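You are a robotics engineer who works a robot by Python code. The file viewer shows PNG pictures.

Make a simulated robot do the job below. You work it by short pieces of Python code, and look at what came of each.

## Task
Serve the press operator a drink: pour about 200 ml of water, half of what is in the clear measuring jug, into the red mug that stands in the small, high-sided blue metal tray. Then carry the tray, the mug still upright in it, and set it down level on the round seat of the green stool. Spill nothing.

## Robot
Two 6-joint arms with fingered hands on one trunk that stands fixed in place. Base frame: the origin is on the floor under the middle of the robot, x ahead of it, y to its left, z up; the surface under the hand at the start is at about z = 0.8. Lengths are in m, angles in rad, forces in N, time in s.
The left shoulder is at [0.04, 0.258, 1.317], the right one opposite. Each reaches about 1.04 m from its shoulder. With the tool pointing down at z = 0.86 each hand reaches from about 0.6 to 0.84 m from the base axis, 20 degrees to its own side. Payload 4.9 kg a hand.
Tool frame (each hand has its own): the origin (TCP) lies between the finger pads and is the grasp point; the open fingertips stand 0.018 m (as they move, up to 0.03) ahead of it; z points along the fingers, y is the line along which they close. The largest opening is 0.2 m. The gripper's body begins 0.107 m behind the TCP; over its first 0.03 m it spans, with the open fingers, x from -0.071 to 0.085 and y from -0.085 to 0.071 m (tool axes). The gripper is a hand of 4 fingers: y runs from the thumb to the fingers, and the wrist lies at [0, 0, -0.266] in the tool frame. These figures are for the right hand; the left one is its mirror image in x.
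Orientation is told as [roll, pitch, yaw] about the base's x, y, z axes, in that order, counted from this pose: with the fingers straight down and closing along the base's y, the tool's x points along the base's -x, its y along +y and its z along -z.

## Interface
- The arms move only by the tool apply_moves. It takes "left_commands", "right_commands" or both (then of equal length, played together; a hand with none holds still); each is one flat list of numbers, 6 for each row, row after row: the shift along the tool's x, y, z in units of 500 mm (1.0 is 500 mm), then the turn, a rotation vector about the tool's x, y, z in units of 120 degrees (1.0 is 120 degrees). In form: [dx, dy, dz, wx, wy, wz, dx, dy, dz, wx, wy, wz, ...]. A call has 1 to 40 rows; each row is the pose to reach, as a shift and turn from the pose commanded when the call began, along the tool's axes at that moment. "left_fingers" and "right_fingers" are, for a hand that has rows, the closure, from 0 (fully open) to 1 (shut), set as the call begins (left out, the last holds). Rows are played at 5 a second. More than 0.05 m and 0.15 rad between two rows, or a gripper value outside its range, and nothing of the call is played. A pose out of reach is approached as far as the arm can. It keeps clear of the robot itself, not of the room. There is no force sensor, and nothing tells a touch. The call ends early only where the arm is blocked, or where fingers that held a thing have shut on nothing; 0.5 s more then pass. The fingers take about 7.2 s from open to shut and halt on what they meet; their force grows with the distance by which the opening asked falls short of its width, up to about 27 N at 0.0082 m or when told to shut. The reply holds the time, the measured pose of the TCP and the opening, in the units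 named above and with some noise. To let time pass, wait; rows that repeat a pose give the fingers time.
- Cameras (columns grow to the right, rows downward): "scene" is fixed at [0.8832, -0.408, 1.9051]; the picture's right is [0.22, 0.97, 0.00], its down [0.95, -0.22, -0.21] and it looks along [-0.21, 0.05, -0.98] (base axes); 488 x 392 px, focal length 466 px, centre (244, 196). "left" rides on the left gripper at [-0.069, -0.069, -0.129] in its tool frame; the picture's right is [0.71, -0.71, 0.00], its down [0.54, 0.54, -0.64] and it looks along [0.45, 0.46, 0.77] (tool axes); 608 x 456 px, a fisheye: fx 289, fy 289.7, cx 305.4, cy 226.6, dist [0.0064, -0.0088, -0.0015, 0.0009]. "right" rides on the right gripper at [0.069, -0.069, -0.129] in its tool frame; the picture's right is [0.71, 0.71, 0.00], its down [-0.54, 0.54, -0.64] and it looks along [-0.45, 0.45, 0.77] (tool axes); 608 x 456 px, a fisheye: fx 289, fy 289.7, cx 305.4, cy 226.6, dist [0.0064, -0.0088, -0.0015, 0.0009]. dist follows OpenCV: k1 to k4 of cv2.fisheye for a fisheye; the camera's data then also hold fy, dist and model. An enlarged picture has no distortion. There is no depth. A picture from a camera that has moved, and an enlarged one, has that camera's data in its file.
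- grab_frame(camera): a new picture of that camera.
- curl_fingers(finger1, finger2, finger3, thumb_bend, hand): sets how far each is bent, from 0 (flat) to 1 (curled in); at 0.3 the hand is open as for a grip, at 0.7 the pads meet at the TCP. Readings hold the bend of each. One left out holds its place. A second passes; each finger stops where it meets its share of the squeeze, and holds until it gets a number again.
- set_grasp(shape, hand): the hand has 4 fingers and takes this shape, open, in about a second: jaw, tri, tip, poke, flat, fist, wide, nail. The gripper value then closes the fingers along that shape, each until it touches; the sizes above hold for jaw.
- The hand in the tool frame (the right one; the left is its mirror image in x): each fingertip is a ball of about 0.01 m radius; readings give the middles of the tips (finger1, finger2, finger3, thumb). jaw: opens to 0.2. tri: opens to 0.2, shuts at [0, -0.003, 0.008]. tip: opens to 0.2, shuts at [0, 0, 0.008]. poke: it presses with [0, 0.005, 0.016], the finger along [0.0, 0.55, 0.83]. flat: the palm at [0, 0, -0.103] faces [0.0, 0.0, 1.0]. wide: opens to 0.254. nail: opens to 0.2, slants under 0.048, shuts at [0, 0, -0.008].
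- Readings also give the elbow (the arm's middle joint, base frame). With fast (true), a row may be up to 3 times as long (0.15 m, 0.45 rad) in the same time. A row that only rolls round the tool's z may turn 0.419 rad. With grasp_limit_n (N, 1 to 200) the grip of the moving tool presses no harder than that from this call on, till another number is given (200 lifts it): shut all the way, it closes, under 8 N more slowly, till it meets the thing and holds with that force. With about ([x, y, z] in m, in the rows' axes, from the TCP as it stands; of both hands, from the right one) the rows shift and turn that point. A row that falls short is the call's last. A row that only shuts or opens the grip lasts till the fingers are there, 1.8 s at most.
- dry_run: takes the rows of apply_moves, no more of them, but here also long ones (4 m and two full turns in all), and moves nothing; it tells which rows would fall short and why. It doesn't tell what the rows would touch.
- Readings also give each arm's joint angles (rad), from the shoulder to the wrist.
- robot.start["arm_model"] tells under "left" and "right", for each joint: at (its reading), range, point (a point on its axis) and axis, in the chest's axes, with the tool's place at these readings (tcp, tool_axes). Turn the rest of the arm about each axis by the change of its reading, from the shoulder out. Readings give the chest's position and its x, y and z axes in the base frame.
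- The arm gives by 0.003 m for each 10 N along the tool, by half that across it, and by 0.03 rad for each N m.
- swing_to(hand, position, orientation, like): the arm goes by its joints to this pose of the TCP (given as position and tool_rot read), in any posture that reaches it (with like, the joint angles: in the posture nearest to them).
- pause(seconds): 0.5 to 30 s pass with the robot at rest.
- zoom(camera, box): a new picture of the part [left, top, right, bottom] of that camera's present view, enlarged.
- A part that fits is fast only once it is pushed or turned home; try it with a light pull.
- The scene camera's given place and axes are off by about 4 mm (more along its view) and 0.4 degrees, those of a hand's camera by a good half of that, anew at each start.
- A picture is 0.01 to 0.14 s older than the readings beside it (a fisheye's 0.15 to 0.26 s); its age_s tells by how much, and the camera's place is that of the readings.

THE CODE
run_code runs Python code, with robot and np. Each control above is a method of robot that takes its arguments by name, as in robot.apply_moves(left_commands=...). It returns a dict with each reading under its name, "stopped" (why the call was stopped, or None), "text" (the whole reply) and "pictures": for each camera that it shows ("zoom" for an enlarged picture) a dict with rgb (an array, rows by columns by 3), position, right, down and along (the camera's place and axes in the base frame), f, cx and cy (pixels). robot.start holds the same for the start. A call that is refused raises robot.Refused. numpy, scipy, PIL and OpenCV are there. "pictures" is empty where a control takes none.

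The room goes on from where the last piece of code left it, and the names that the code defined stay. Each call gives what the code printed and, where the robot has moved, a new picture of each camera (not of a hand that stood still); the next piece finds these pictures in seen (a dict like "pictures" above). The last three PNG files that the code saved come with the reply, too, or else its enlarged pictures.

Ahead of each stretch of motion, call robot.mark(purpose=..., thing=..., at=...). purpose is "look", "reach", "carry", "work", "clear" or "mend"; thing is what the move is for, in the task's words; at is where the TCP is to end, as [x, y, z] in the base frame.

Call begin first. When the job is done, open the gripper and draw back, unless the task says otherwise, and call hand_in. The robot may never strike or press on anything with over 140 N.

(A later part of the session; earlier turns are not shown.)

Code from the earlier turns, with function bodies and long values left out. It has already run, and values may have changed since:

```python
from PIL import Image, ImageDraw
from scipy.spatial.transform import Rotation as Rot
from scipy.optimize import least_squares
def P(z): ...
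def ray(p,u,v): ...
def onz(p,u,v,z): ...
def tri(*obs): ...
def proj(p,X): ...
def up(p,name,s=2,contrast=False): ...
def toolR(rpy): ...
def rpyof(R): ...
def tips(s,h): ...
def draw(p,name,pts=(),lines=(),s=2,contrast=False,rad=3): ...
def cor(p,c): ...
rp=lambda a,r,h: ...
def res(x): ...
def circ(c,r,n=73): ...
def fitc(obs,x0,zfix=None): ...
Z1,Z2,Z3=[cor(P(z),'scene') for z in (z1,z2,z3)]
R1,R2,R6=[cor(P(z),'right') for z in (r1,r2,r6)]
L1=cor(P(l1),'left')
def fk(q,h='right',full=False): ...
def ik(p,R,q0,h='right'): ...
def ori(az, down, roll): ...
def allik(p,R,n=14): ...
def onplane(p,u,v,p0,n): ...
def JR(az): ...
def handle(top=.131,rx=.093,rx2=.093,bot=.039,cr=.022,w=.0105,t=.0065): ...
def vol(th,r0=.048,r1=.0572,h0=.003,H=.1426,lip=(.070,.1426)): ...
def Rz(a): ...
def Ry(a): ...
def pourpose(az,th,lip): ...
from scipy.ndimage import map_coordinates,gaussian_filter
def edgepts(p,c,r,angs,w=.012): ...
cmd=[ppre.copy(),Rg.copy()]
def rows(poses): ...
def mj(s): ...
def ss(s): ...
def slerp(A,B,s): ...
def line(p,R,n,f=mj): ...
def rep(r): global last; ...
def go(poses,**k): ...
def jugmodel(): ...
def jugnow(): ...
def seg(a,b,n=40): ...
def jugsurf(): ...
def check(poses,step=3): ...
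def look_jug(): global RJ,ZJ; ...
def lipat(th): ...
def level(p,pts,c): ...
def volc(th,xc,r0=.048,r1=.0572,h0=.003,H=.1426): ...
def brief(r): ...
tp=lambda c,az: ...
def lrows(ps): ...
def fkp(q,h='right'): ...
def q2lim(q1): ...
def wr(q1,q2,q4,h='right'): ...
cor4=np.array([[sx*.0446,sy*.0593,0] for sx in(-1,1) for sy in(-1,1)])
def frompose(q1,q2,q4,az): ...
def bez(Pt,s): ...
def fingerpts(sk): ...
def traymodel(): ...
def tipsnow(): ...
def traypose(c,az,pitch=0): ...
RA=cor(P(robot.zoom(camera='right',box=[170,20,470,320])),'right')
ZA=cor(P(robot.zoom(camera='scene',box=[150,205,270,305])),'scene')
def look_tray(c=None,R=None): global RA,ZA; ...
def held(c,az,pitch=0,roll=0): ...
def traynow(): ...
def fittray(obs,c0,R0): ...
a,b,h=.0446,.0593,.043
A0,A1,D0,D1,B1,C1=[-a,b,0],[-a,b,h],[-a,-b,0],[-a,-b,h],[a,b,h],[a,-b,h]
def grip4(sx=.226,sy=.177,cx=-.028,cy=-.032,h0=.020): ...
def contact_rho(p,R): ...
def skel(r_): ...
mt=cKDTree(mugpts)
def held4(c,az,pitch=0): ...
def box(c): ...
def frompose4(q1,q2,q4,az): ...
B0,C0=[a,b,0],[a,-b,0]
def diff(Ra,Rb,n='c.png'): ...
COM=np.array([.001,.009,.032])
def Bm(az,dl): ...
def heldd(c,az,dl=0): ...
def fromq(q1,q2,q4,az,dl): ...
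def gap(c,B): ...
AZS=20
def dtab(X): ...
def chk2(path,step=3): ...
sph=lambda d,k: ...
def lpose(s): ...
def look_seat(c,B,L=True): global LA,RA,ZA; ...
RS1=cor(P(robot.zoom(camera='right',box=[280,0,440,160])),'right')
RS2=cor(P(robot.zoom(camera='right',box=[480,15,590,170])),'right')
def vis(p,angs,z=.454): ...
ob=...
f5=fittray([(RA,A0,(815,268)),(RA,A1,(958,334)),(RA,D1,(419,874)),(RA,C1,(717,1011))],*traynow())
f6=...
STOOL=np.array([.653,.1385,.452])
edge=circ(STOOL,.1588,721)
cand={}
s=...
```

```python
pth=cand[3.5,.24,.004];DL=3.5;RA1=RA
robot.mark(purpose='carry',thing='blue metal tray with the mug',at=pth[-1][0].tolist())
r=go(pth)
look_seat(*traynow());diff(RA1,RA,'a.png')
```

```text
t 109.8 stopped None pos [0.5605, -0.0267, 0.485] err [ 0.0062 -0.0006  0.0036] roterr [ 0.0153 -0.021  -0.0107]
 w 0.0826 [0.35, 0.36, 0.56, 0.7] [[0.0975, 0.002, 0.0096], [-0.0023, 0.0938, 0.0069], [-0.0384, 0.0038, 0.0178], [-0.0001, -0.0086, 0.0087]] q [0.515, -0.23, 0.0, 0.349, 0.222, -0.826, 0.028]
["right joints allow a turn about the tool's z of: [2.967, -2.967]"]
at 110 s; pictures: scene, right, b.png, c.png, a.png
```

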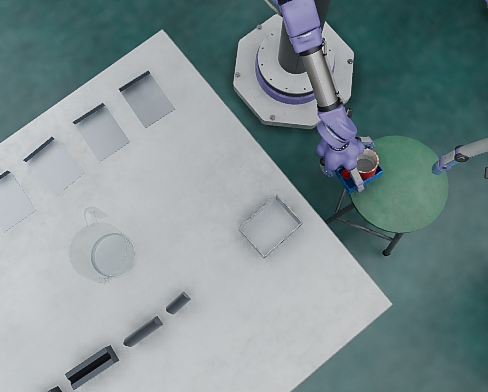

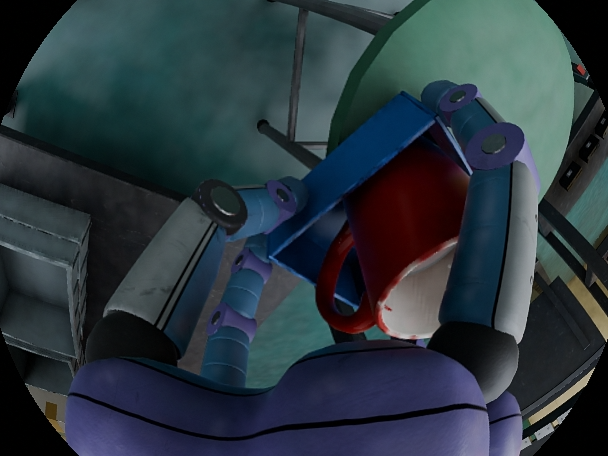

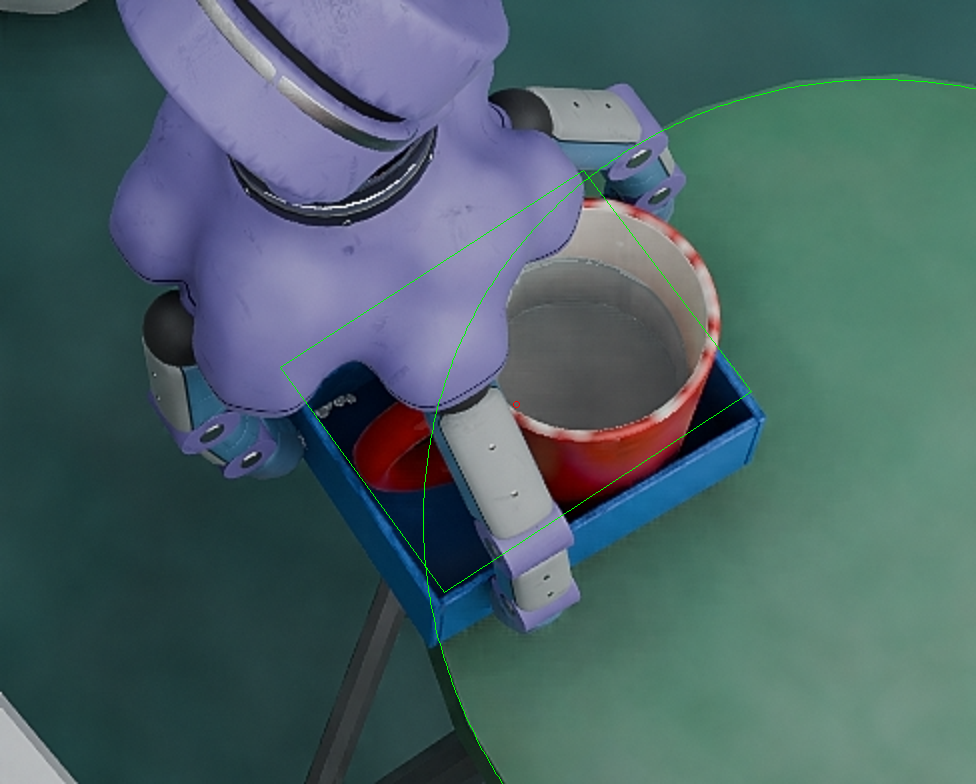

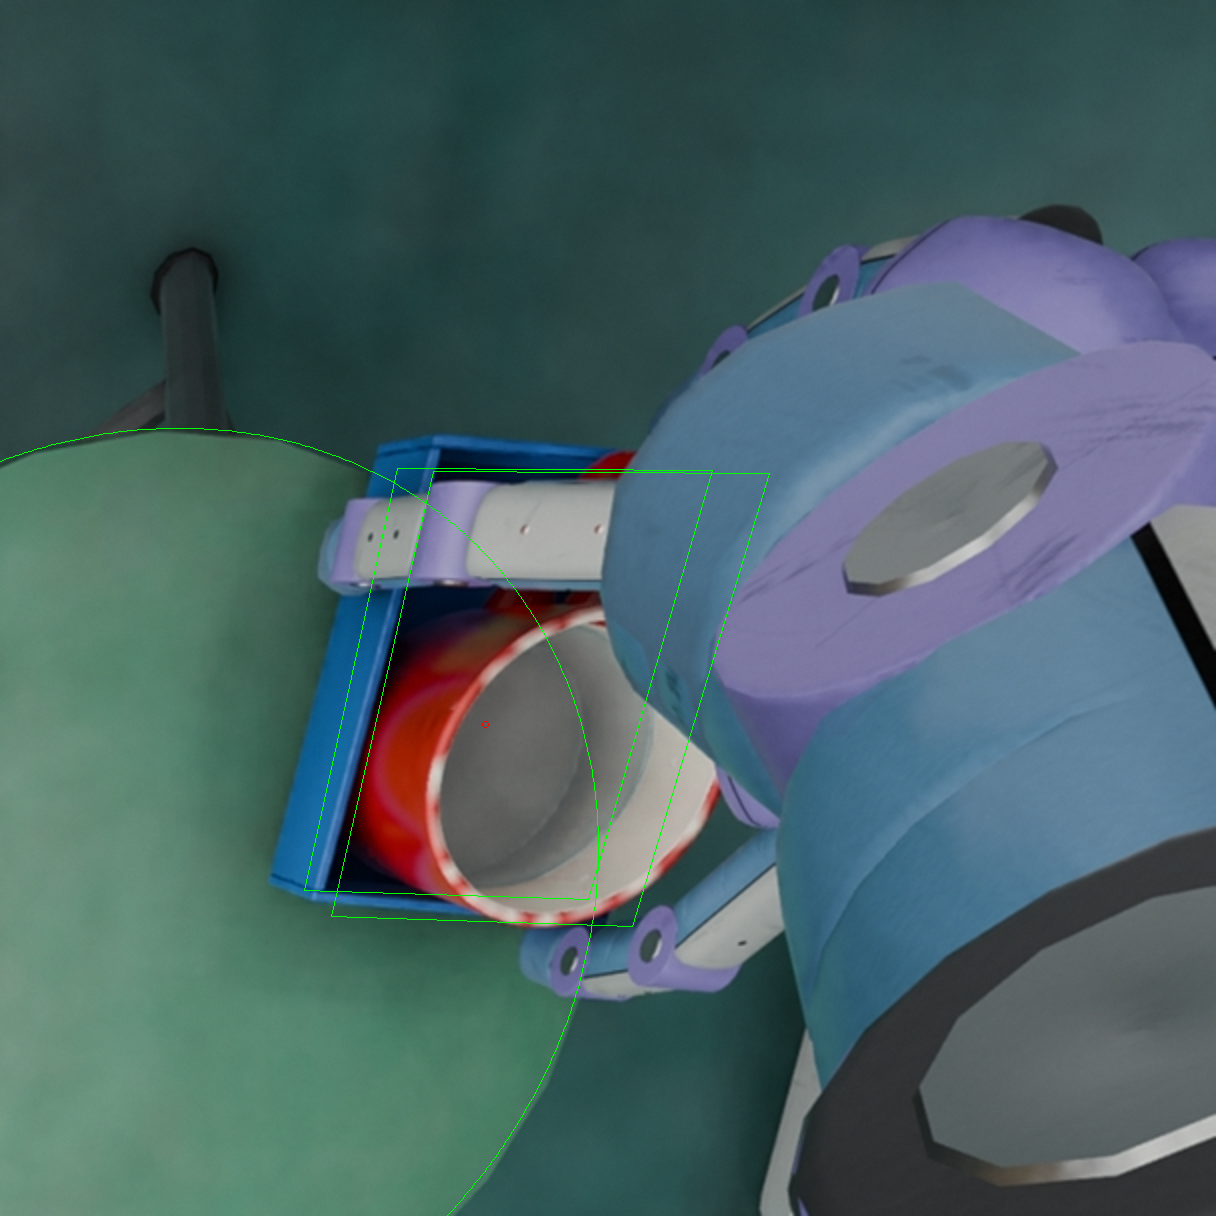

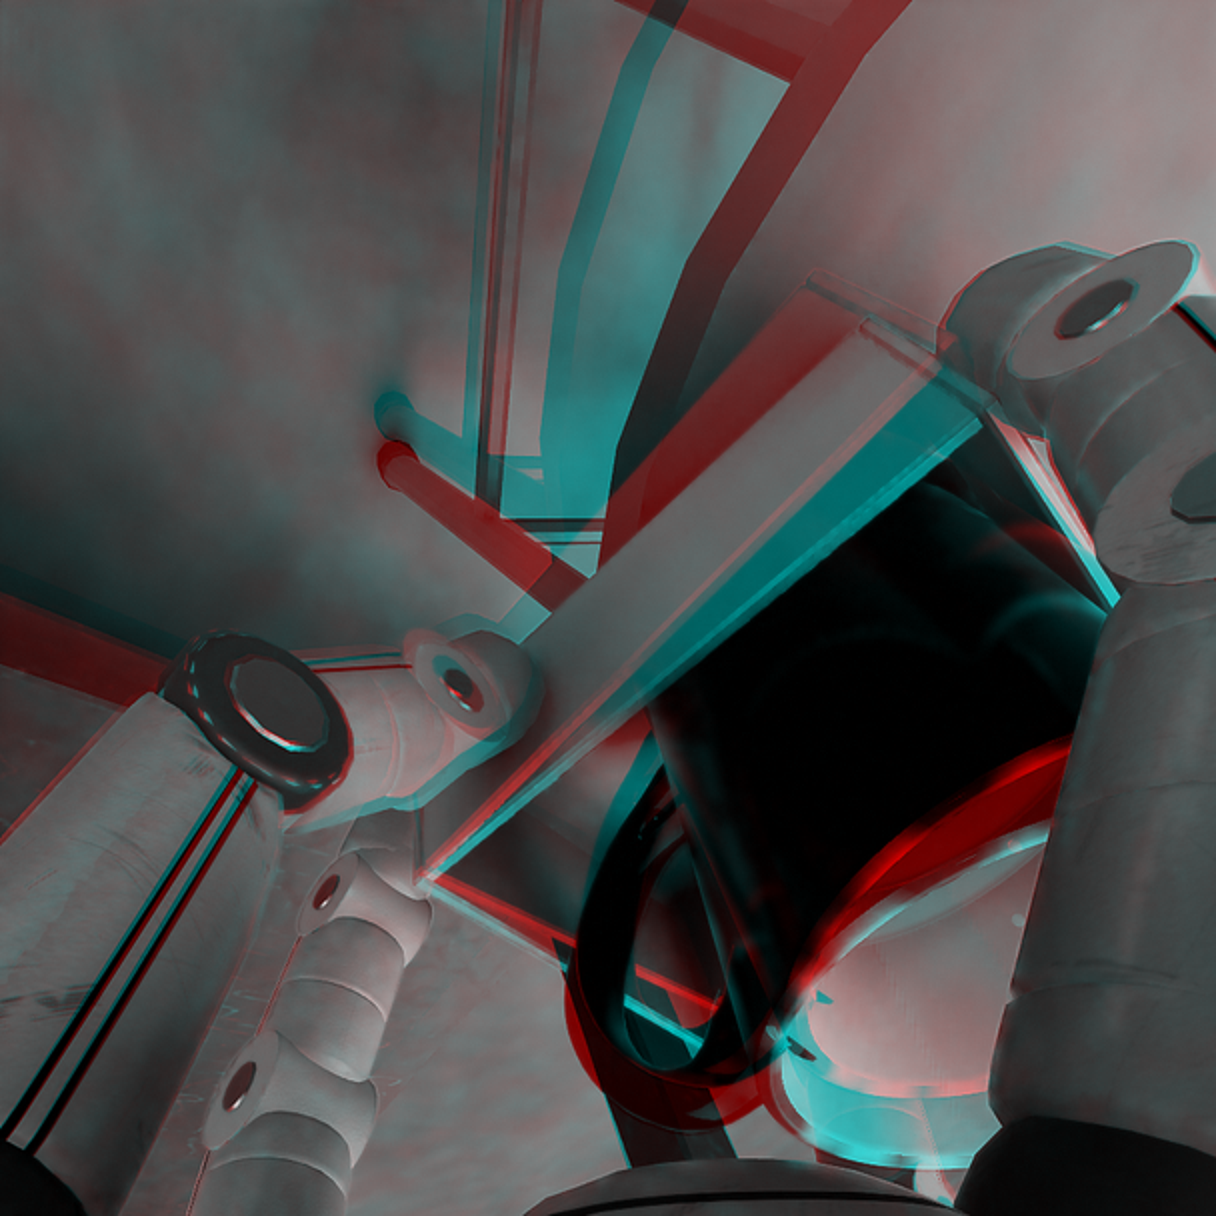

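```python
look_seat(*traynow());up(RA,'a.png');up(ZA,'b.png');up(LA,'c.png')
```

```text
at 110 s; pictures: a.png, b.png, c.png
```

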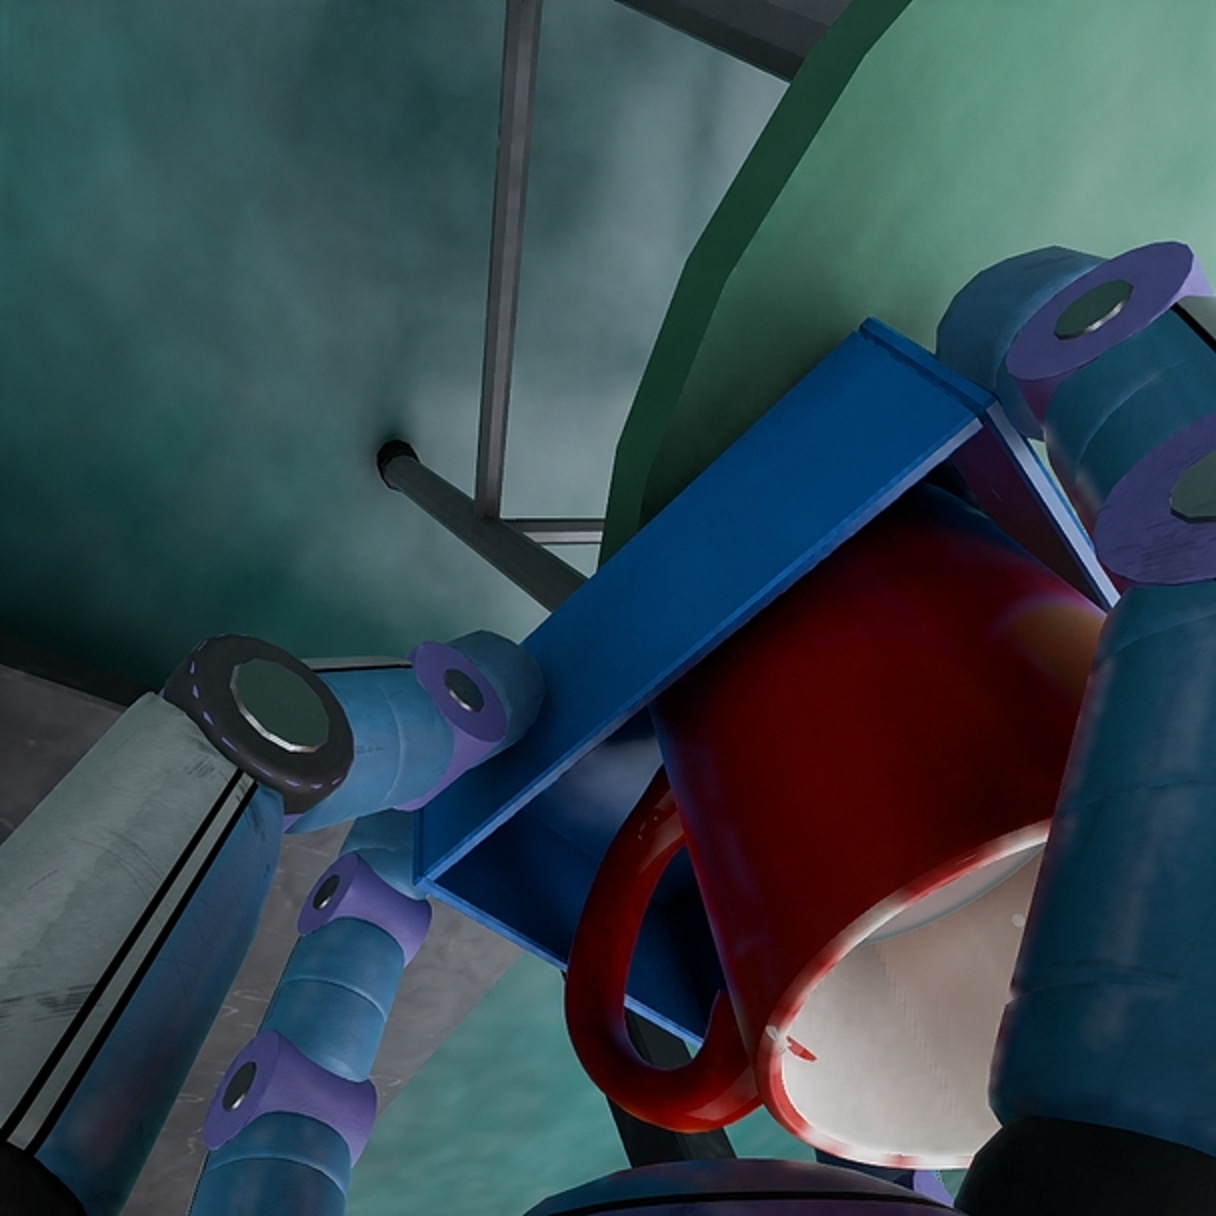

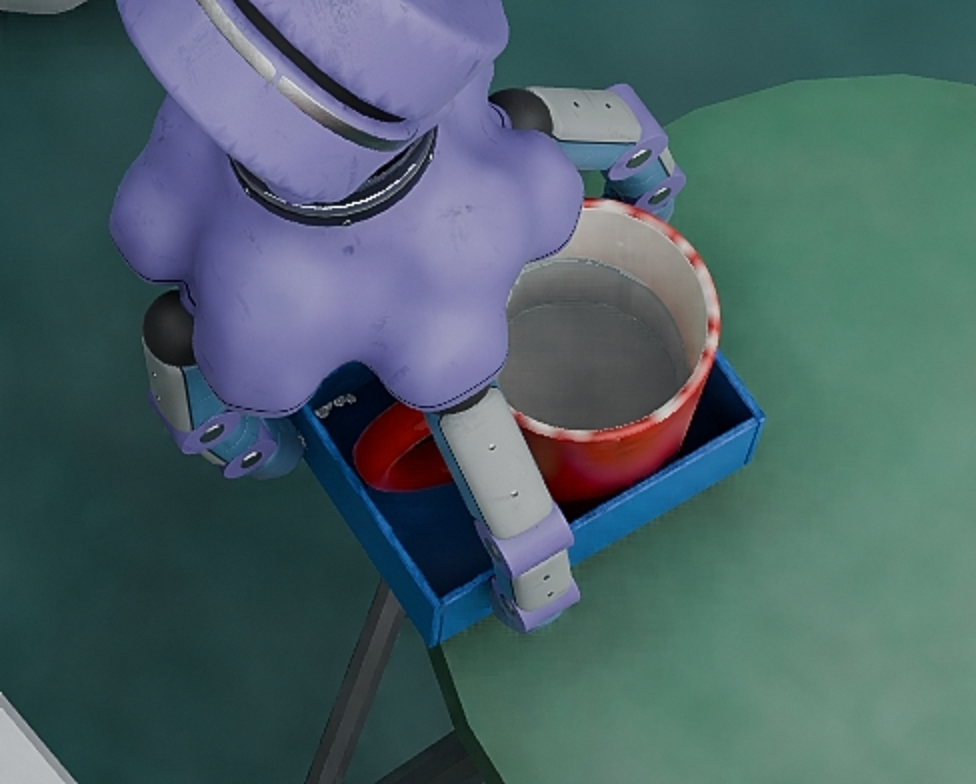

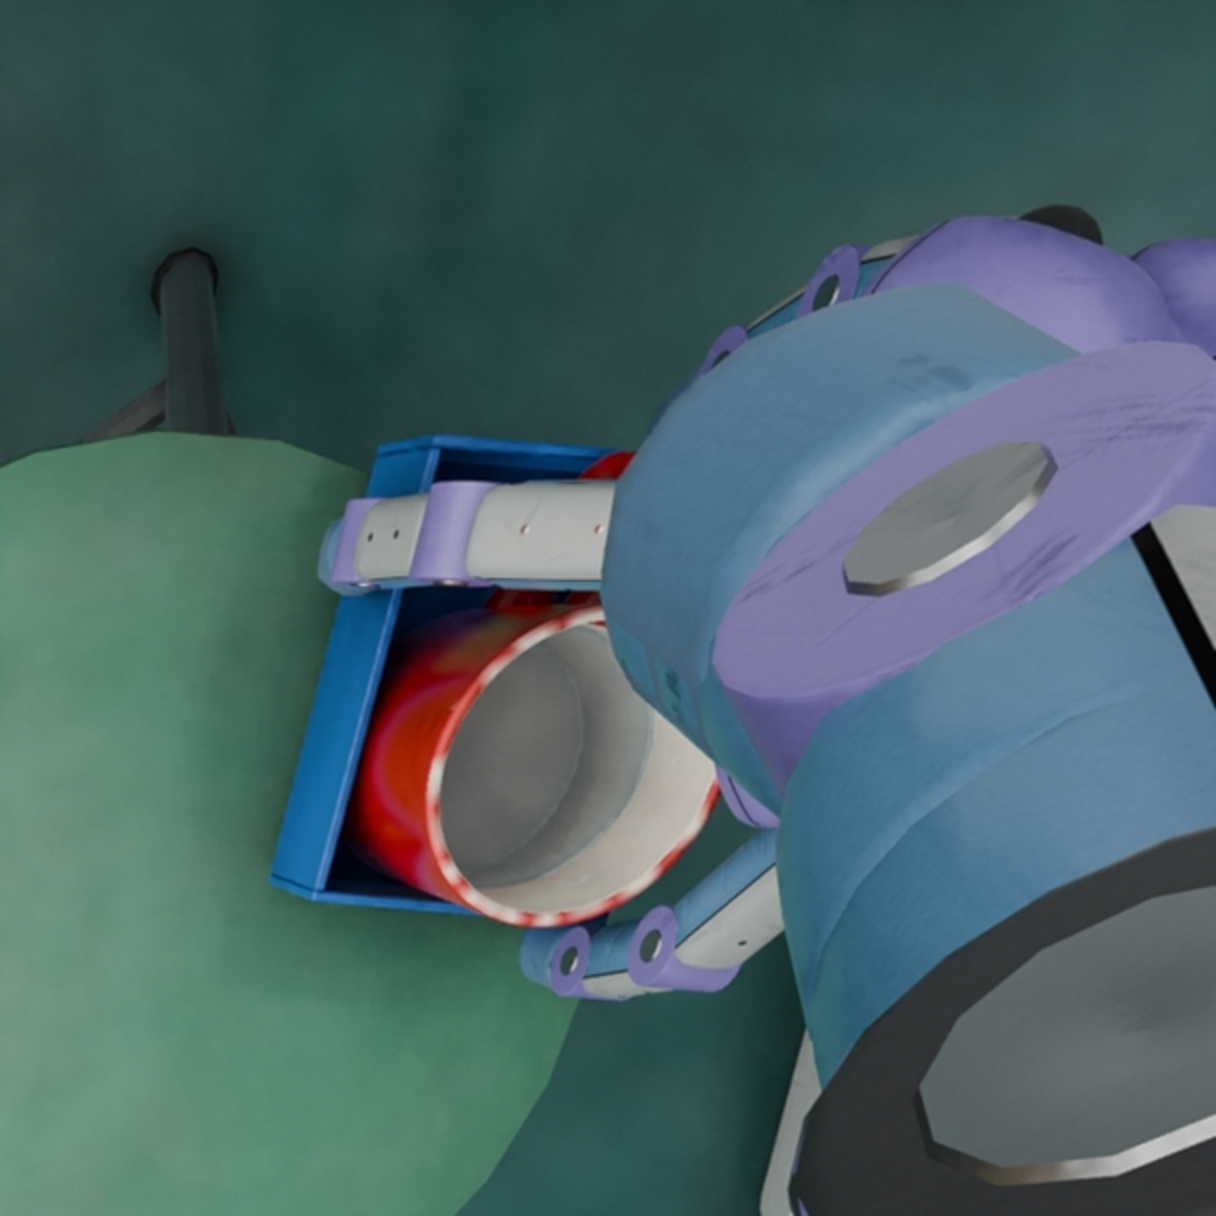

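```python
cN,BN=traynow()
oR=[(RA,A0,(869,316)),(RA,A1,(1000,398)),(RA,D1,(414,882))];oZ=[(ZA,B1,(766,418)),(ZA,B0,(753,461)),(ZA,C1,(439,605)),(ZA,C0,(430,647))];oL=[(LA,B0,(271,884)),(LA,B1,(313,902)),(LA,C0,(379,446)),(LA,C1,(433,434))]
def report(f):
    c,B=f[:2];z=B[:,2];print('tray',c,'tilt',np.degrees(np.arccos(z[2])).round(1),'toward',np.degrees(np.arctan2(z[1],z[0])).round(),'az',np.degrees(np.arctan2(B[1,0],B[0,0])).round(1),'res',round(f[4],1))
    com=c+B@COM;print(' COM',com,'off',np.linalg.norm((com-STOOL)[:2]).round(4),'gap',round(gap(c,B),4));print(' tips',(tips(last,'right')-c)@B)
f7=fittray(oR+oZ+oL,cN,BN);report(f7);report(fittray(oZ+oL,cN,BN))
print(tips(last,'right'),np.linalg.norm((tips(last,'right')-STOOL)[:,:2],axis=1))
for X in (A0,D0,B0,C0): print(f7[0]+f7[1]@X)
# seat vertices seen in both hand-camera views
print(tri((RA1,580/2,277/2),(RA,652/2,462/2)),tri((RA1,655/2,63/2),(RA,727/2,277/2)))
print([np.linalg.norm((onz(RA,u_/2,v_/2,z_)-STOOL)[:2]).round(4) for z_ in(.452,.457,.462) for u_,v_ in((652,462),(727,277),(867,52))])
```

```text
tray [0.5948 0.0165 0.4661] tilt 10.4 toward -124.0 az 16.8 res 7.6
 COM [0.5898 0.0206 0.4987] off 0.1338 gap 0.0093
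 tips [[-0.0378  0.0694  0.0246]
 [ 0.0518 -0.0324  0.027 ]
 [-0.038  -0.0658  0.0088]
 [-0.0502 -0.0279  0.0193]]
tray [0.5944 0.018  0.4662] tilt 10.3 toward -125.0 az 15.9 res 3.9
 COM [0.5895 0.0221 0.4989] off 0.1326 gap 0.0093
 tips [[-0.0389  0.0672  0.0248]
 [ 0.0522 -0.0332  0.027 ]
 [-0.0371 -0.068   0.0087]
 [-0.0499 -0.0302  0.0193]]
[[ 0.5355  0.0677  0.4927]
 [ 0.6509 -0.0034  0.4964]
 [ 0.5778 -0.058   0.462 ]
 [ 0.5536 -0.0271  0.4749]] [0.1372 0.1419 0.2104 0.1931]
[0.5346 0.0599 0.4664]
[ 0.5704 -0.0524  0.4532]
[0.6191 0.0854 0.479 ]
[ 0.655  -0.0269  0.4658]
(array([0.5523, 0.0227, 0.4353]), [0.0009, 0.0009]) (array([0.5275, 0.0501, 0.4369]), [0.0018, 0.0018])
[np.float64(0.1626), np.float64(0.1627), np.float64(0.1623), np.float64(0.1651), np.float64(0.1654), np.float64(0.1648), np.float64(0.1676), np.float64(0.168), np.float64(0.1672)]
at 110 s; pictures: none, as the robot has not moved
```

```python
def rect(p,z,n=120,w=.15):
    g=np.linspace(-w,w,n);X,Y=np.meshgrid(g,g);Pn=np.stack([X+STOOL[0],Y+STOOL[1],0*X+z],-1).reshape(-1,3);uv=proj(p,Pn)
    im=np.log(p['rgb'].astype(float).sum(2)+5);v=map_coordinates(gaussian_filter(im,1),[uv[:,1]-.5,uv[:,0]-.5],order=1).reshape(n,n)
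    return gaussian_filter(v,.8)-gaussian_filter(v,3),X,Y
outs=[]
for nm,(pa,pb) in {'L-RS2':(L1,RS2),'Z-L':(Z3,L1),'Z-RS2':(Z3,RS2)}.items():
    for r0,r1 in((0,.05),(.05,.09),(.09,.125)):
        cs=[];zs=np.arange(.44,.48,.001)
        for z in zs:
            u_,X,Y=rect(pa,z);v_=rect(pb,z)[0];rr=np.hypot(X,Y);m=(rr>=r0)&(rr<r1)&(Y>-.03)&(X<.05)&((X>-.08)|(nm=='L-RS2'));cs.append(np.corrcoef(u_[m],v_[m])[0,1])
        print(nm,r0,r1,zs[np.argmax(cs)].round(3),np.max(cs).round(2))
Image.fromarray(np.clip(128+np.hstack([rect(p,.458)[0] for p in(Z3,L1,RS2,R6)])*6000,0,255).astype('uint8')).resize((1440,360)).save('a.png')
T1=cor(P(robot.zoom(camera='right',box=[310,70,420,180])),'right');Image.fromarray((255*(T1['rgb']/255.)**.55).astype('uint8')).save('b.png')
print(ik(*cmd,last['right_joint angles']))
```

```text
L-RS2 0 0.05 0.446 0.16
L-RS2 0.05 0.09 0.479 0.16
L-RS2 0.09 0.125 0.463 0.15
Z-L 0 0.05 0.471 0.93
Z-L 0.05 0.09 0.469 0.89
Z-L 0.09 0.125 0.466 0.88
Z-RS2 0 0.05 0.449 0.22
Z-RS2 0.05 0.09 0.479 0.2
Z-RS2 0.09 0.125 0.462 0.13
(array([ 0.569 , -0.2334,  0.    ,  0.2399,  0.1968, -0.787 ,  0.0328]), np.float64(1.1399606003805804e-10))
at 110 s; pictures: a.png, b.png
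```

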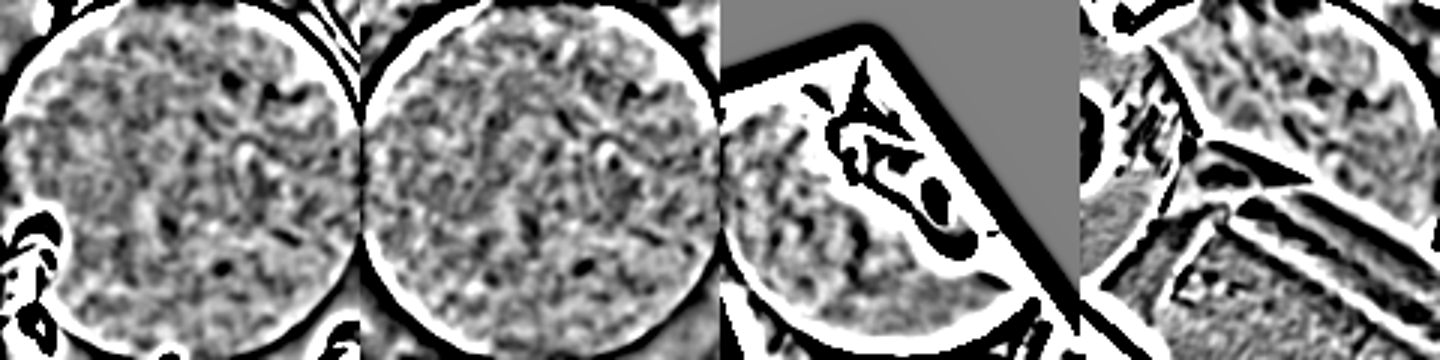

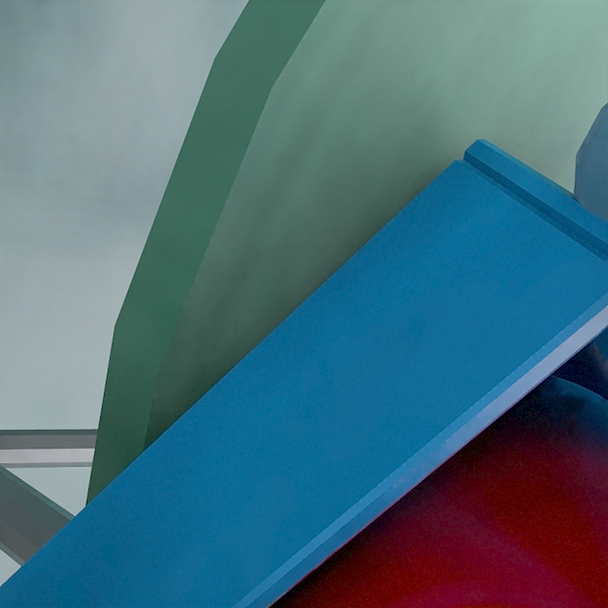

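```python
ZE=.453
def centre(p,angs,w=.01):
    L=edgepts(p,np.r_[STOOL[:2],ZE],.159,angs,w);s=least_squares(lambda x:[np.linalg.norm(onz(p,u_,v_,ZE)[:2]-x)-.1589 for u_,v_ in L],STOOL[:2],loss='soft_l1',f_scale=.0005);return s.x
cams={'Z':(Z3,centre(Z3,np.arange(-180,60,5))),'L':(L1,centre(L1,np.arange(0,360,5))),'R':(R6,centre(R6,np.arange(-130,0,5)))}
print({k:v[1] for k,v in cams.items()})
rr=np.arange(.004,.157,.001);th=np.radians(np.arange(-180,180,.5))
def polar(k,z):
    p,c=cams[k];Rr,Th=np.meshgrid(rr,th,indexing='ij');uv=proj(p,np.stack([c[0]+Rr*np.cos(Th),c[1]+Rr*np.sin(Th),0*Rr+z],-1).reshape(-1,3))
    v=map_coordinates(gaussian_filter(np.log(p['rgb'].astype(float).sum(2)+5),1),[uv[:,1]-.5,uv[:,0]-.5],order=1).reshape(Rr.shape)
    return np.clip(gaussian_filter(v,(0,1.5),mode='wrap')-gaussian_filter(v,(0,10),mode='wrap'),-.03,.03)
zs=np.arange(.446,.482,.0005);PO={k:np.array([polar(k,z) for z in zs]) for k in cams};dg=np.degrees(th)
for r0 in list(np.arange(.02,.10,.015))+list(np.arange(.10,.154,.005)):
    o=[];mr=abs(rr-r0)<(.0076 if r0<.099 else .0026)
    for ka,kb,mt_ in(('Z','L',(dg<110)&(dg>-170)),('L','R',(dg>-115)&(dg<-5)),('Z','R',(dg>-115)&(dg<-5))):
        cs=[np.corrcoef(PO[ka][i][mr][:,mt_].ravel(),PO[kb][i][mr][:,mt_].ravel())[0,1] for i in range(len(zs))];o+=[zs[np.argmax(cs)].round(4),np.max(cs).round(2)]
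    X=STOOL+r0*np.array([np.cos(np.radians(-124)),np.sin(np.radians(-124)),0]);n_=f7[1][:,2]
    print(round(r0,3),np.array(o),'tray plane',round(f7[0][2]-((X-f7[0])[:2]@n_[:2])/n_[2],4))
```

```text
{'Z': array([0.652 , 0.1384]), 'L': array([0.6522, 0.1388]), 'R': array([0.6529, 0.1392])}
0.02 [0.4815 0.61   0.48   0.27   0.481  0.26  ] tray plane 0.4869
0.035 [0.473  0.8    0.4635 0.17   0.446  0.09  ] tray plane 0.4841
0.05 [0.4745 0.81   0.4695 0.37   0.4685 0.37  ] tray plane 0.4814
0.065 [0.472  0.86   0.4695 0.82   0.4695 0.8   ] tray plane 0.4787
0.08 [0.4705 0.86   0.4695 0.62   0.4695 0.69  ] tray plane 0.4759
0.095 [0.4685 0.86   0.467  0.58   0.468  0.77  ] tray plane 0.4732
0.1 [0.4685 0.86   0.4665 0.63   0.4675 0.79  ] tray plane 0.4723
0.105 [0.467 0.84  0.467 0.67  0.468 0.82 ] tray plane 0.4713
0.11 [0.4725 0.85   0.4685 0.69   0.468  0.86  ] tray plane 0.4704
0.115 [0.4645 0.78   0.4695 0.41   0.4695 0.79  ] tray plane 0.4695
0.12 [0.467  0.81   0.4675 0.45   0.468  0.7   ] tray plane 0.4686
0.125 [0.4695 0.85   0.4675 0.64   0.468  0.75  ] tray plane 0.4677
0.13 [0.4625 0.85   0.467  0.62   0.468  0.64  ] tray plane 0.4668
0.135 [0.4665 0.84   0.466  0.44   0.4655 0.47  ] tray plane 0.4659
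0.14 [0.461 0.81  0.461 0.3   0.461 0.4  ] tray plane 0.4649
0.145 [0.4545 0.84   0.4565 0.2    0.456  0.42  ] tray plane 0.464
0.15 [0.4465 0.78   0.453  0.4    0.4535 0.44  ] tray plane 0.4631
at 110 s; pictures: none, as the robot has not moved
```

```python
SZ=.4675;RF=.13;STOOL=np.array([.6526,.1386,SZ]);edge=circ(STOOL,RF,721)
def gap(c,B):
    X=(edge-c)@B;m=(abs(X[:,0])<a)&(abs(X[:,1])<b);g1=(-X[m,2]).min() if m.any() else 1
    K=c+cor4@B.T;m=np.linalg.norm((K-STOOL)[:,:2],axis=1)<RF
    return min(g1,(K[m,2]-SZ).min() if m.any() else 1)
def dseat(X):
    r_=np.linalg.norm((X-STOOL)[:,:2],axis=1);pr=np.vstack([seg([0,SZ],[RF,SZ],60),seg([RF,SZ],[.16,.453],20),seg([.16,.453],[.16,.43],15)])
    return np.linalg.norm(np.stack([r_,X[:,2]],1)[:,None]-pr[None],axis=2).min(1)
c7,B7=f7[:2];print('gap now',gap(c7,B7))
pm=np.array(last['right_position']);Rm=toolR(last['right_tool_rot'])
G_R=B7.T@Rm;G_p=B7.T@(pm-c7);tt=(tips(last,'right')-c7)@B7;PA=tt[3];PX=(tt[1]-tt[3])/np.linalg.norm(tt[1]-tt[3]);print(G_R[:,2],G_p-.2657*G_R[:,2])
def rel(phi):
    Q=Rot.from_rotvec(PX*np.radians(phi)).as_matrix();return PA+Q@(G_p-PA),Q@G_R
from scipy.optimize import brentq
az7=np.degrees(np.arctan2(B7[1,0],B7[0,0]));T7=B7@Rz(-az7)
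def stage(s,PHI=36,AZE=-8,q4=.32,m=.005):
    B=slerp(T7,np.eye(3),ss(s/.55))@Rz(az7+(AZE-az7)*s);gp,gR=rel(PHI*s);w=B@(gp-.2657*gR[:,2])
    f=lambda v:gap(wr(v,q2lim(v)+m,q4)-w,B);v=brentq(f,.43,.60);c=wr(v,q2lim(v)+m,q4)-w
    return c,B,c+B@gp,B@gR
print(ik(pm,Rm,last['right_joint angles']))
for AZE in (0,-10,-18):
  print(AZE)
  for s in np.linspace(0,1,9):
    c,B,p,R=stage(s,AZE=AZE,q4=.28);X=p+fingerpts([skel(v) for v in(.125,.094,.078,.009)])@R.T
    print(round(s,2),c,'com',np.linalg.norm((c+B@COM-STOOL)[:2]).round(3),'mug',(mt.query((X-c)@B)[0].reshape(4,-1).min(1)-.012).round(3),'seat',(dseat(X).reshape(4,-1).min(1)-.011).round(3),'f3',((X[53]-c)@B).round(3),ik(p,R,last['right_joint angles'])[0][4:].round(2))
```

```text
gap now -0.0007461649004044625
[ 0.0604  0.0559 -0.9966] [-0.0582 -0.0433  0.2933]
(array([ 0.5173, -0.2304,  0.    ,  0.3414,  0.2209, -0.8185,  0.0258]), np.float64(2.476781078348009e-09))
0
Traceback (most recent call last):
  File "code74", line 25, in <module>
    c,B,p,R=stage(s,AZE=AZE,q4=.28);X=p+fingerpts([skel(v) for v in(.125,.094,.078,.009)])@R.T
            ~~~~~^^^^^^^^^^^^^^^^^^
  File "code74", line 19, in stage
    f=lambda v:gap(wr(v,q2lim(v)+m,q4)-w,B);v=brentq(f,.43,.60);c=wr(v,q2lim(v)+m,q4)-w
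                                              ~~~~~~^^^^^^^^^^^
ValueError: f(a) and f(b) must have different signs
at 110 s; pictures: none, as the robot has not moved
```

```python
look_seat(c7,B7)
```

```text
at 110 s; pictures: a.png, b.png, c.png
```

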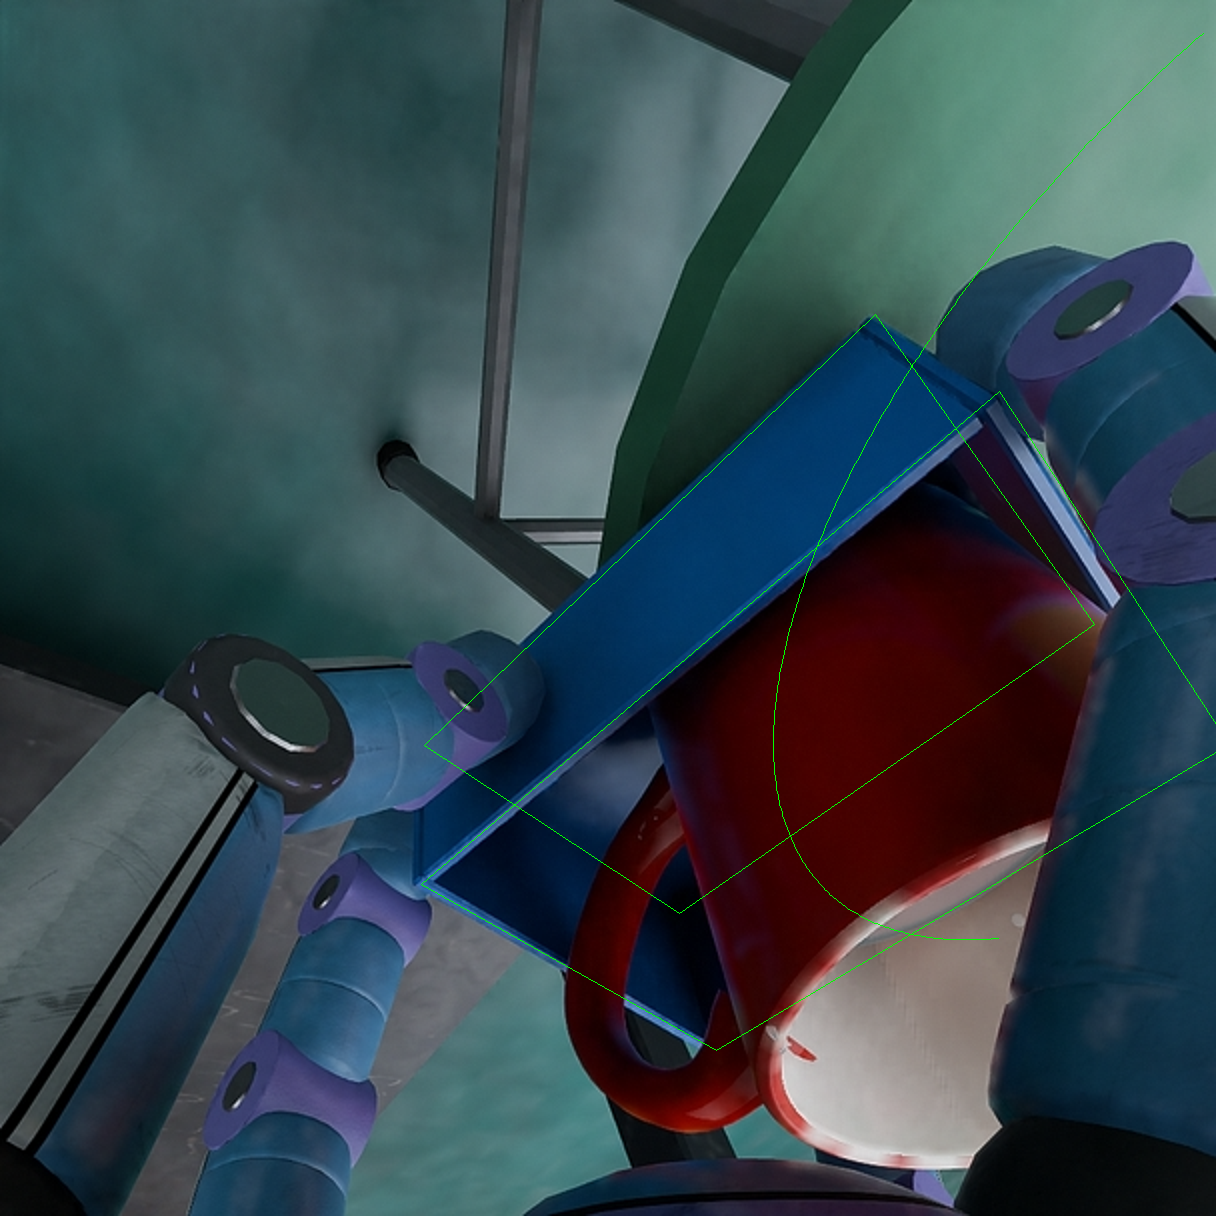

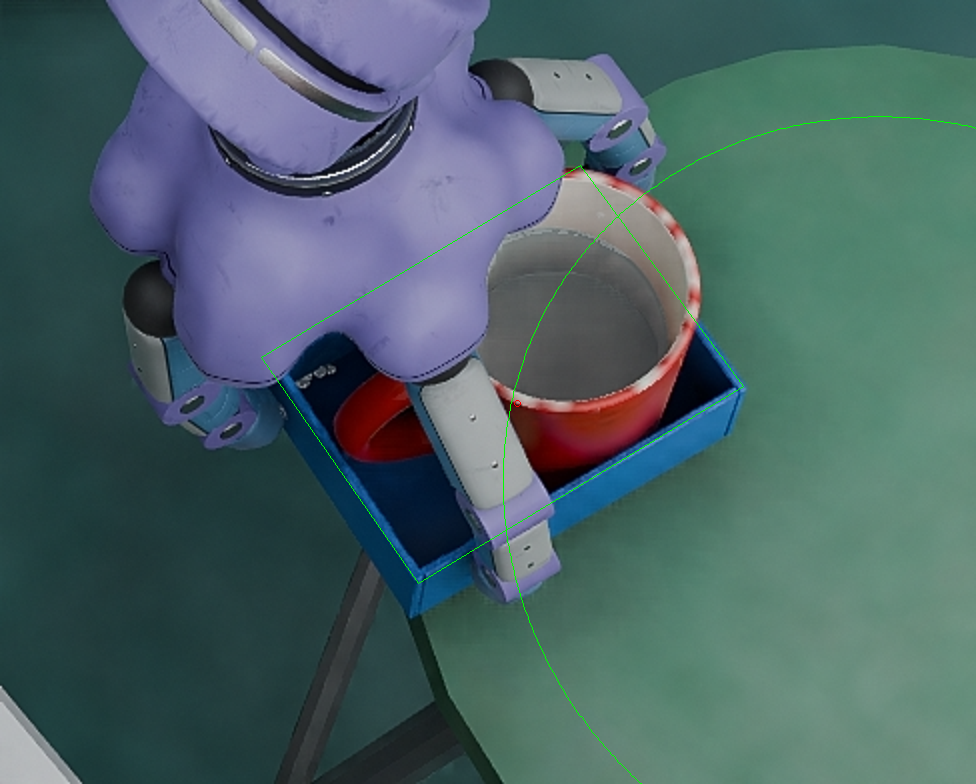

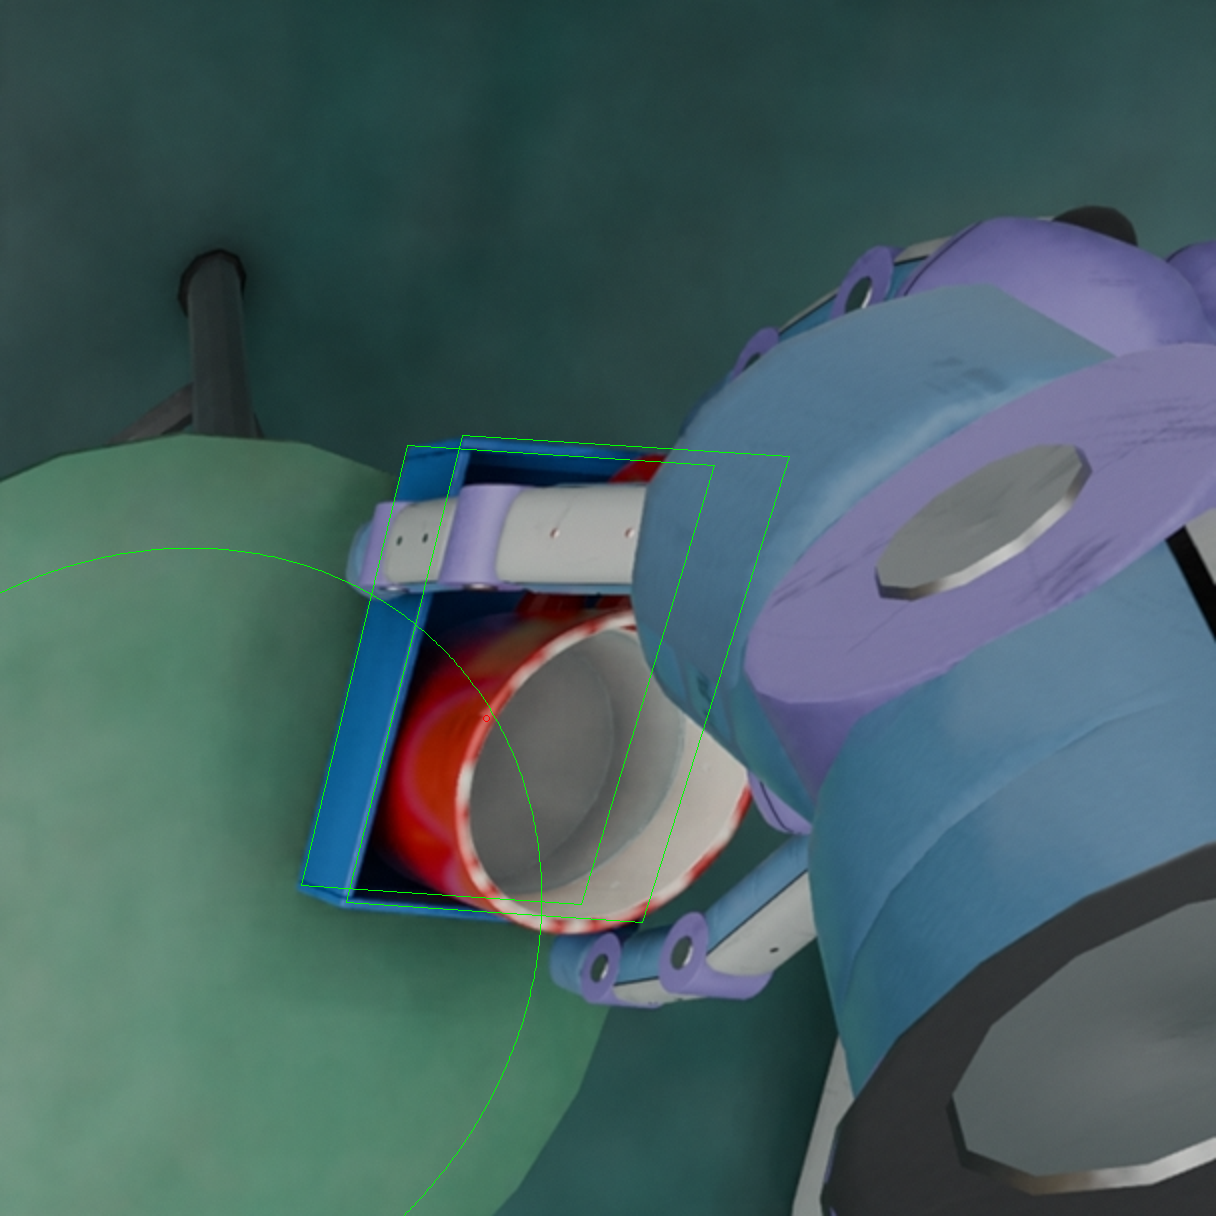

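```python
def place(B,gp,gR,q4=.32,m=.005,g0=0.):
    w=B@(gp-.2657*gR[:,2])
    f=lambda v:gap(wr(v,q2lim(v)+m,q4)-w,B)-g0
    vs=np.linspace(.70,.36,35);fs=[f(v) for v in vs]
    for i in range(len(vs)-1):
        if 0<fs[i]<.5 and fs[i+1]<=0:
            v=brentq(f,vs[i+1],vs[i]);c=wr(v,q2lim(v)+m,q4)-w
            return c,B,c+B@gp,B@gR,v
    return None
def stage(s,PHI=36,AZE=-8,q4=.32,m=.005,sl=.55,g0=0.):
    B=slerp(T7,np.eye(3),ss(s/sl))@Rz(az7+(AZE-az7)*s);gp,gR=rel(PHI*s)
    return place(B,gp,gR,q4,m,g0)
print('PA',PA,'PX',PX,'G_p',G_p)
print('wrist now',wr(.515,-.23,.349),q2lim(.515))
for phi in [0,5,10,15,20,25,30,36,45]:
    for az in [35,16.8,0,-15]:
        o=place(Rz(az),*rel(phi),q4=.28,m=.002)
        if o is None: print(phi,az,None);continue
        c,B,p,R,v=o;com=c+B@COM
        q,e=ik(p,R,[v,-.22,0,.3,.2,-.8,0])
        print(phi,az,'c',c.round(3),'comoff',np.linalg.norm((com-STOOL)[:2]).round(3),'coff',np.linalg.norm((c-STOOL)[:2]).round(3),'q',q.round(2),round(e,4))
```

```text
PA [-0.0502 -0.0279  0.0193] PX [ 0.9962 -0.0441  0.0756] G_p [-0.0422 -0.0284  0.0285]
wrist now [ 0.5237 -0.0851  0.7425] -0.22065
0 35 c [ 0.567 -0.007  0.468] comoff 0.164 coff 0.168 q [ 0.59 -0.24  0.    0.28  0.11 -1.   -0.09] 0.0
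0 16.8 c [ 0.587 -0.017  0.468] comoff 0.161 coff 0.169 q [ 0.59 -0.24  0.    0.28  0.08 -0.98  0.24] 0.0
0 0 c [ 0.602 -0.032  0.468] comoff 0.169 coff 0.178 q [ 0.59 -0.24  0.    0.28  0.05 -0.96  0.54] 0.0
0 -15 None
5 35 c [0.552 0.012 0.467] comoff 0.158 coff 0.161 q [ 0.58 -0.24  0.    0.28  0.22 -1.04 -0.15] 0.0
5 16.8 c [0.579 0.005 0.467] comoff 0.146 coff 0.153 q [ 0.58 -0.24  0.    0.28  0.2  -0.98  0.15] 0.0
5 0 c [ 0.601 -0.009  0.467] comoff 0.148 coff 0.157 q [ 0.58 -0.24  0.    0.28  0.15 -0.93  0.45] 0.0
5 -15 c [ 0.616 -0.027  0.467] comoff 0.161 coff 0.169 q [ 0.58 -0.24  0.    0.28  0.1  -0.89  0.72] 0.0
10 35 c [0.535 0.03  0.468] comoff 0.158 coff 0.16 q [ 0.58 -0.24  0.    0.28  0.33 -1.07 -0.2 ] 0.0
10 16.8 c [0.569 0.026 0.468] comoff 0.135 coff 0.141 q [ 0.58 -0.24  0.    0.28  0.31 -0.98  0.07] 0.0
10 0 c [0.597 0.012 0.468] comoff 0.129 coff 0.138 q [ 0.58 -0.24  0.    0.28  0.27 -0.9   0.35] 0.0
10 -15 c [ 0.619 -0.006  0.468] comoff 0.14 coff 0.149 q [ 0.58 -0.24  0.    0.28  0.2  -0.84  0.62] 0.0
15 35 c [0.515 0.047 0.467] comoff 0.165 coff 0.165 q [ 0.56 -0.23  0.    0.28  0.44 -1.11 -0.26] 0.0
15 16.8 c [0.556 0.045 0.467] comoff 0.13 coff 0.134 q [ 0.56 -0.23  0.    0.28  0.43 -0.99 -0.01] 0.0
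15 0 c [0.591 0.033 0.467] comoff 0.114 coff 0.122 q [ 0.56 -0.23  0.    0.28  0.39 -0.88  0.24] 0.0
15 -15 c [0.619 0.013 0.467] comoff 0.121 coff 0.13 q [ 0.56 -0.23  0.    0.28  0.32 -0.79  0.5 ] 0.0
20 35 None
20 16.8 c [0.541 0.063 0.468] comoff 0.131 coff 0.135 q [ 0.55 -0.23  0.    0.28  0.56 -1.   -0.09] 0.0
20 0 c [0.583 0.051 0.468] comoff 0.104 coff 0.112 q [ 0.55 -0.23  0.    0.28  0.52 -0.86  0.13] 0.0
20 -15 c [0.616 0.031 0.468] comoff 0.105 coff 0.114 q [ 0.66 -0.23  0.    0.06  0.49 -0.62  0.28] 0.0
25 35 None
25 16.8 c [0.524 0.079 0.468] comoff 0.14 coff 0.142 q [ 0.53 -0.22  0.    0.28  0.68 -1.02 -0.17] 0.0
25 0 c [0.572 0.068 0.468] comoff 0.1 coff 0.107 q [ 0.53 -0.22  0.    0.28  0.66 -0.86  0.01] 0.0
25 -15 c [0.611 0.047 0.468] comoff 0.092 coff 0.101 q [ 0.53 -0.22  0.    0.28  0.61 -0.71  0.21] 0.0
30 35 None
30 16.8 c [0.504 0.093 0.467] comoff 0.154 coff 0.155 q [ 0.5  -0.22  0.    0.28  0.8  -1.05 -0.25] 0.0
30 0 c [0.559 0.083 0.467] comoff 0.104 coff 0.109 q [ 0.5  -0.22  0.    0.28  0.81 -0.87 -0.11] 0.0
30 -15 c [0.603 0.061 0.467] comoff 0.083 coff 0.092 q [ 0.5  -0.22  0.    0.28  0.78 -0.7   0.04] 0.0
36 35 None
36 16.8 None
36 0 c [0.538 0.098 0.468] comoff 0.118 coff 0.121 q [ 0.47 -0.2   0.    0.28  0.99 -0.89 -0.25] 0.0
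36 -15 c [0.588 0.076 0.468] comoff 0.082 coff 0.09 q [ 0.47 -0.2   0.    0.28  1.01 -0.7  -0.16] 0.0
45 35 None
45 16.8 None
45 0 c [0.498 0.114 0.467] comoff 0.155 coff 0.157 q [ 0.4  -0.18  0.    0.28  1.25 -0.97 -0.45] 0.0
45 -15 c [0.556 0.091 0.467] comoff 0.101 coff 0.108 q [ 0.4  -0.18  0.    0.28  1.35 -0.77 -0.45] 0.0
at 110 s; pictures: none, as the robot has not moved
```

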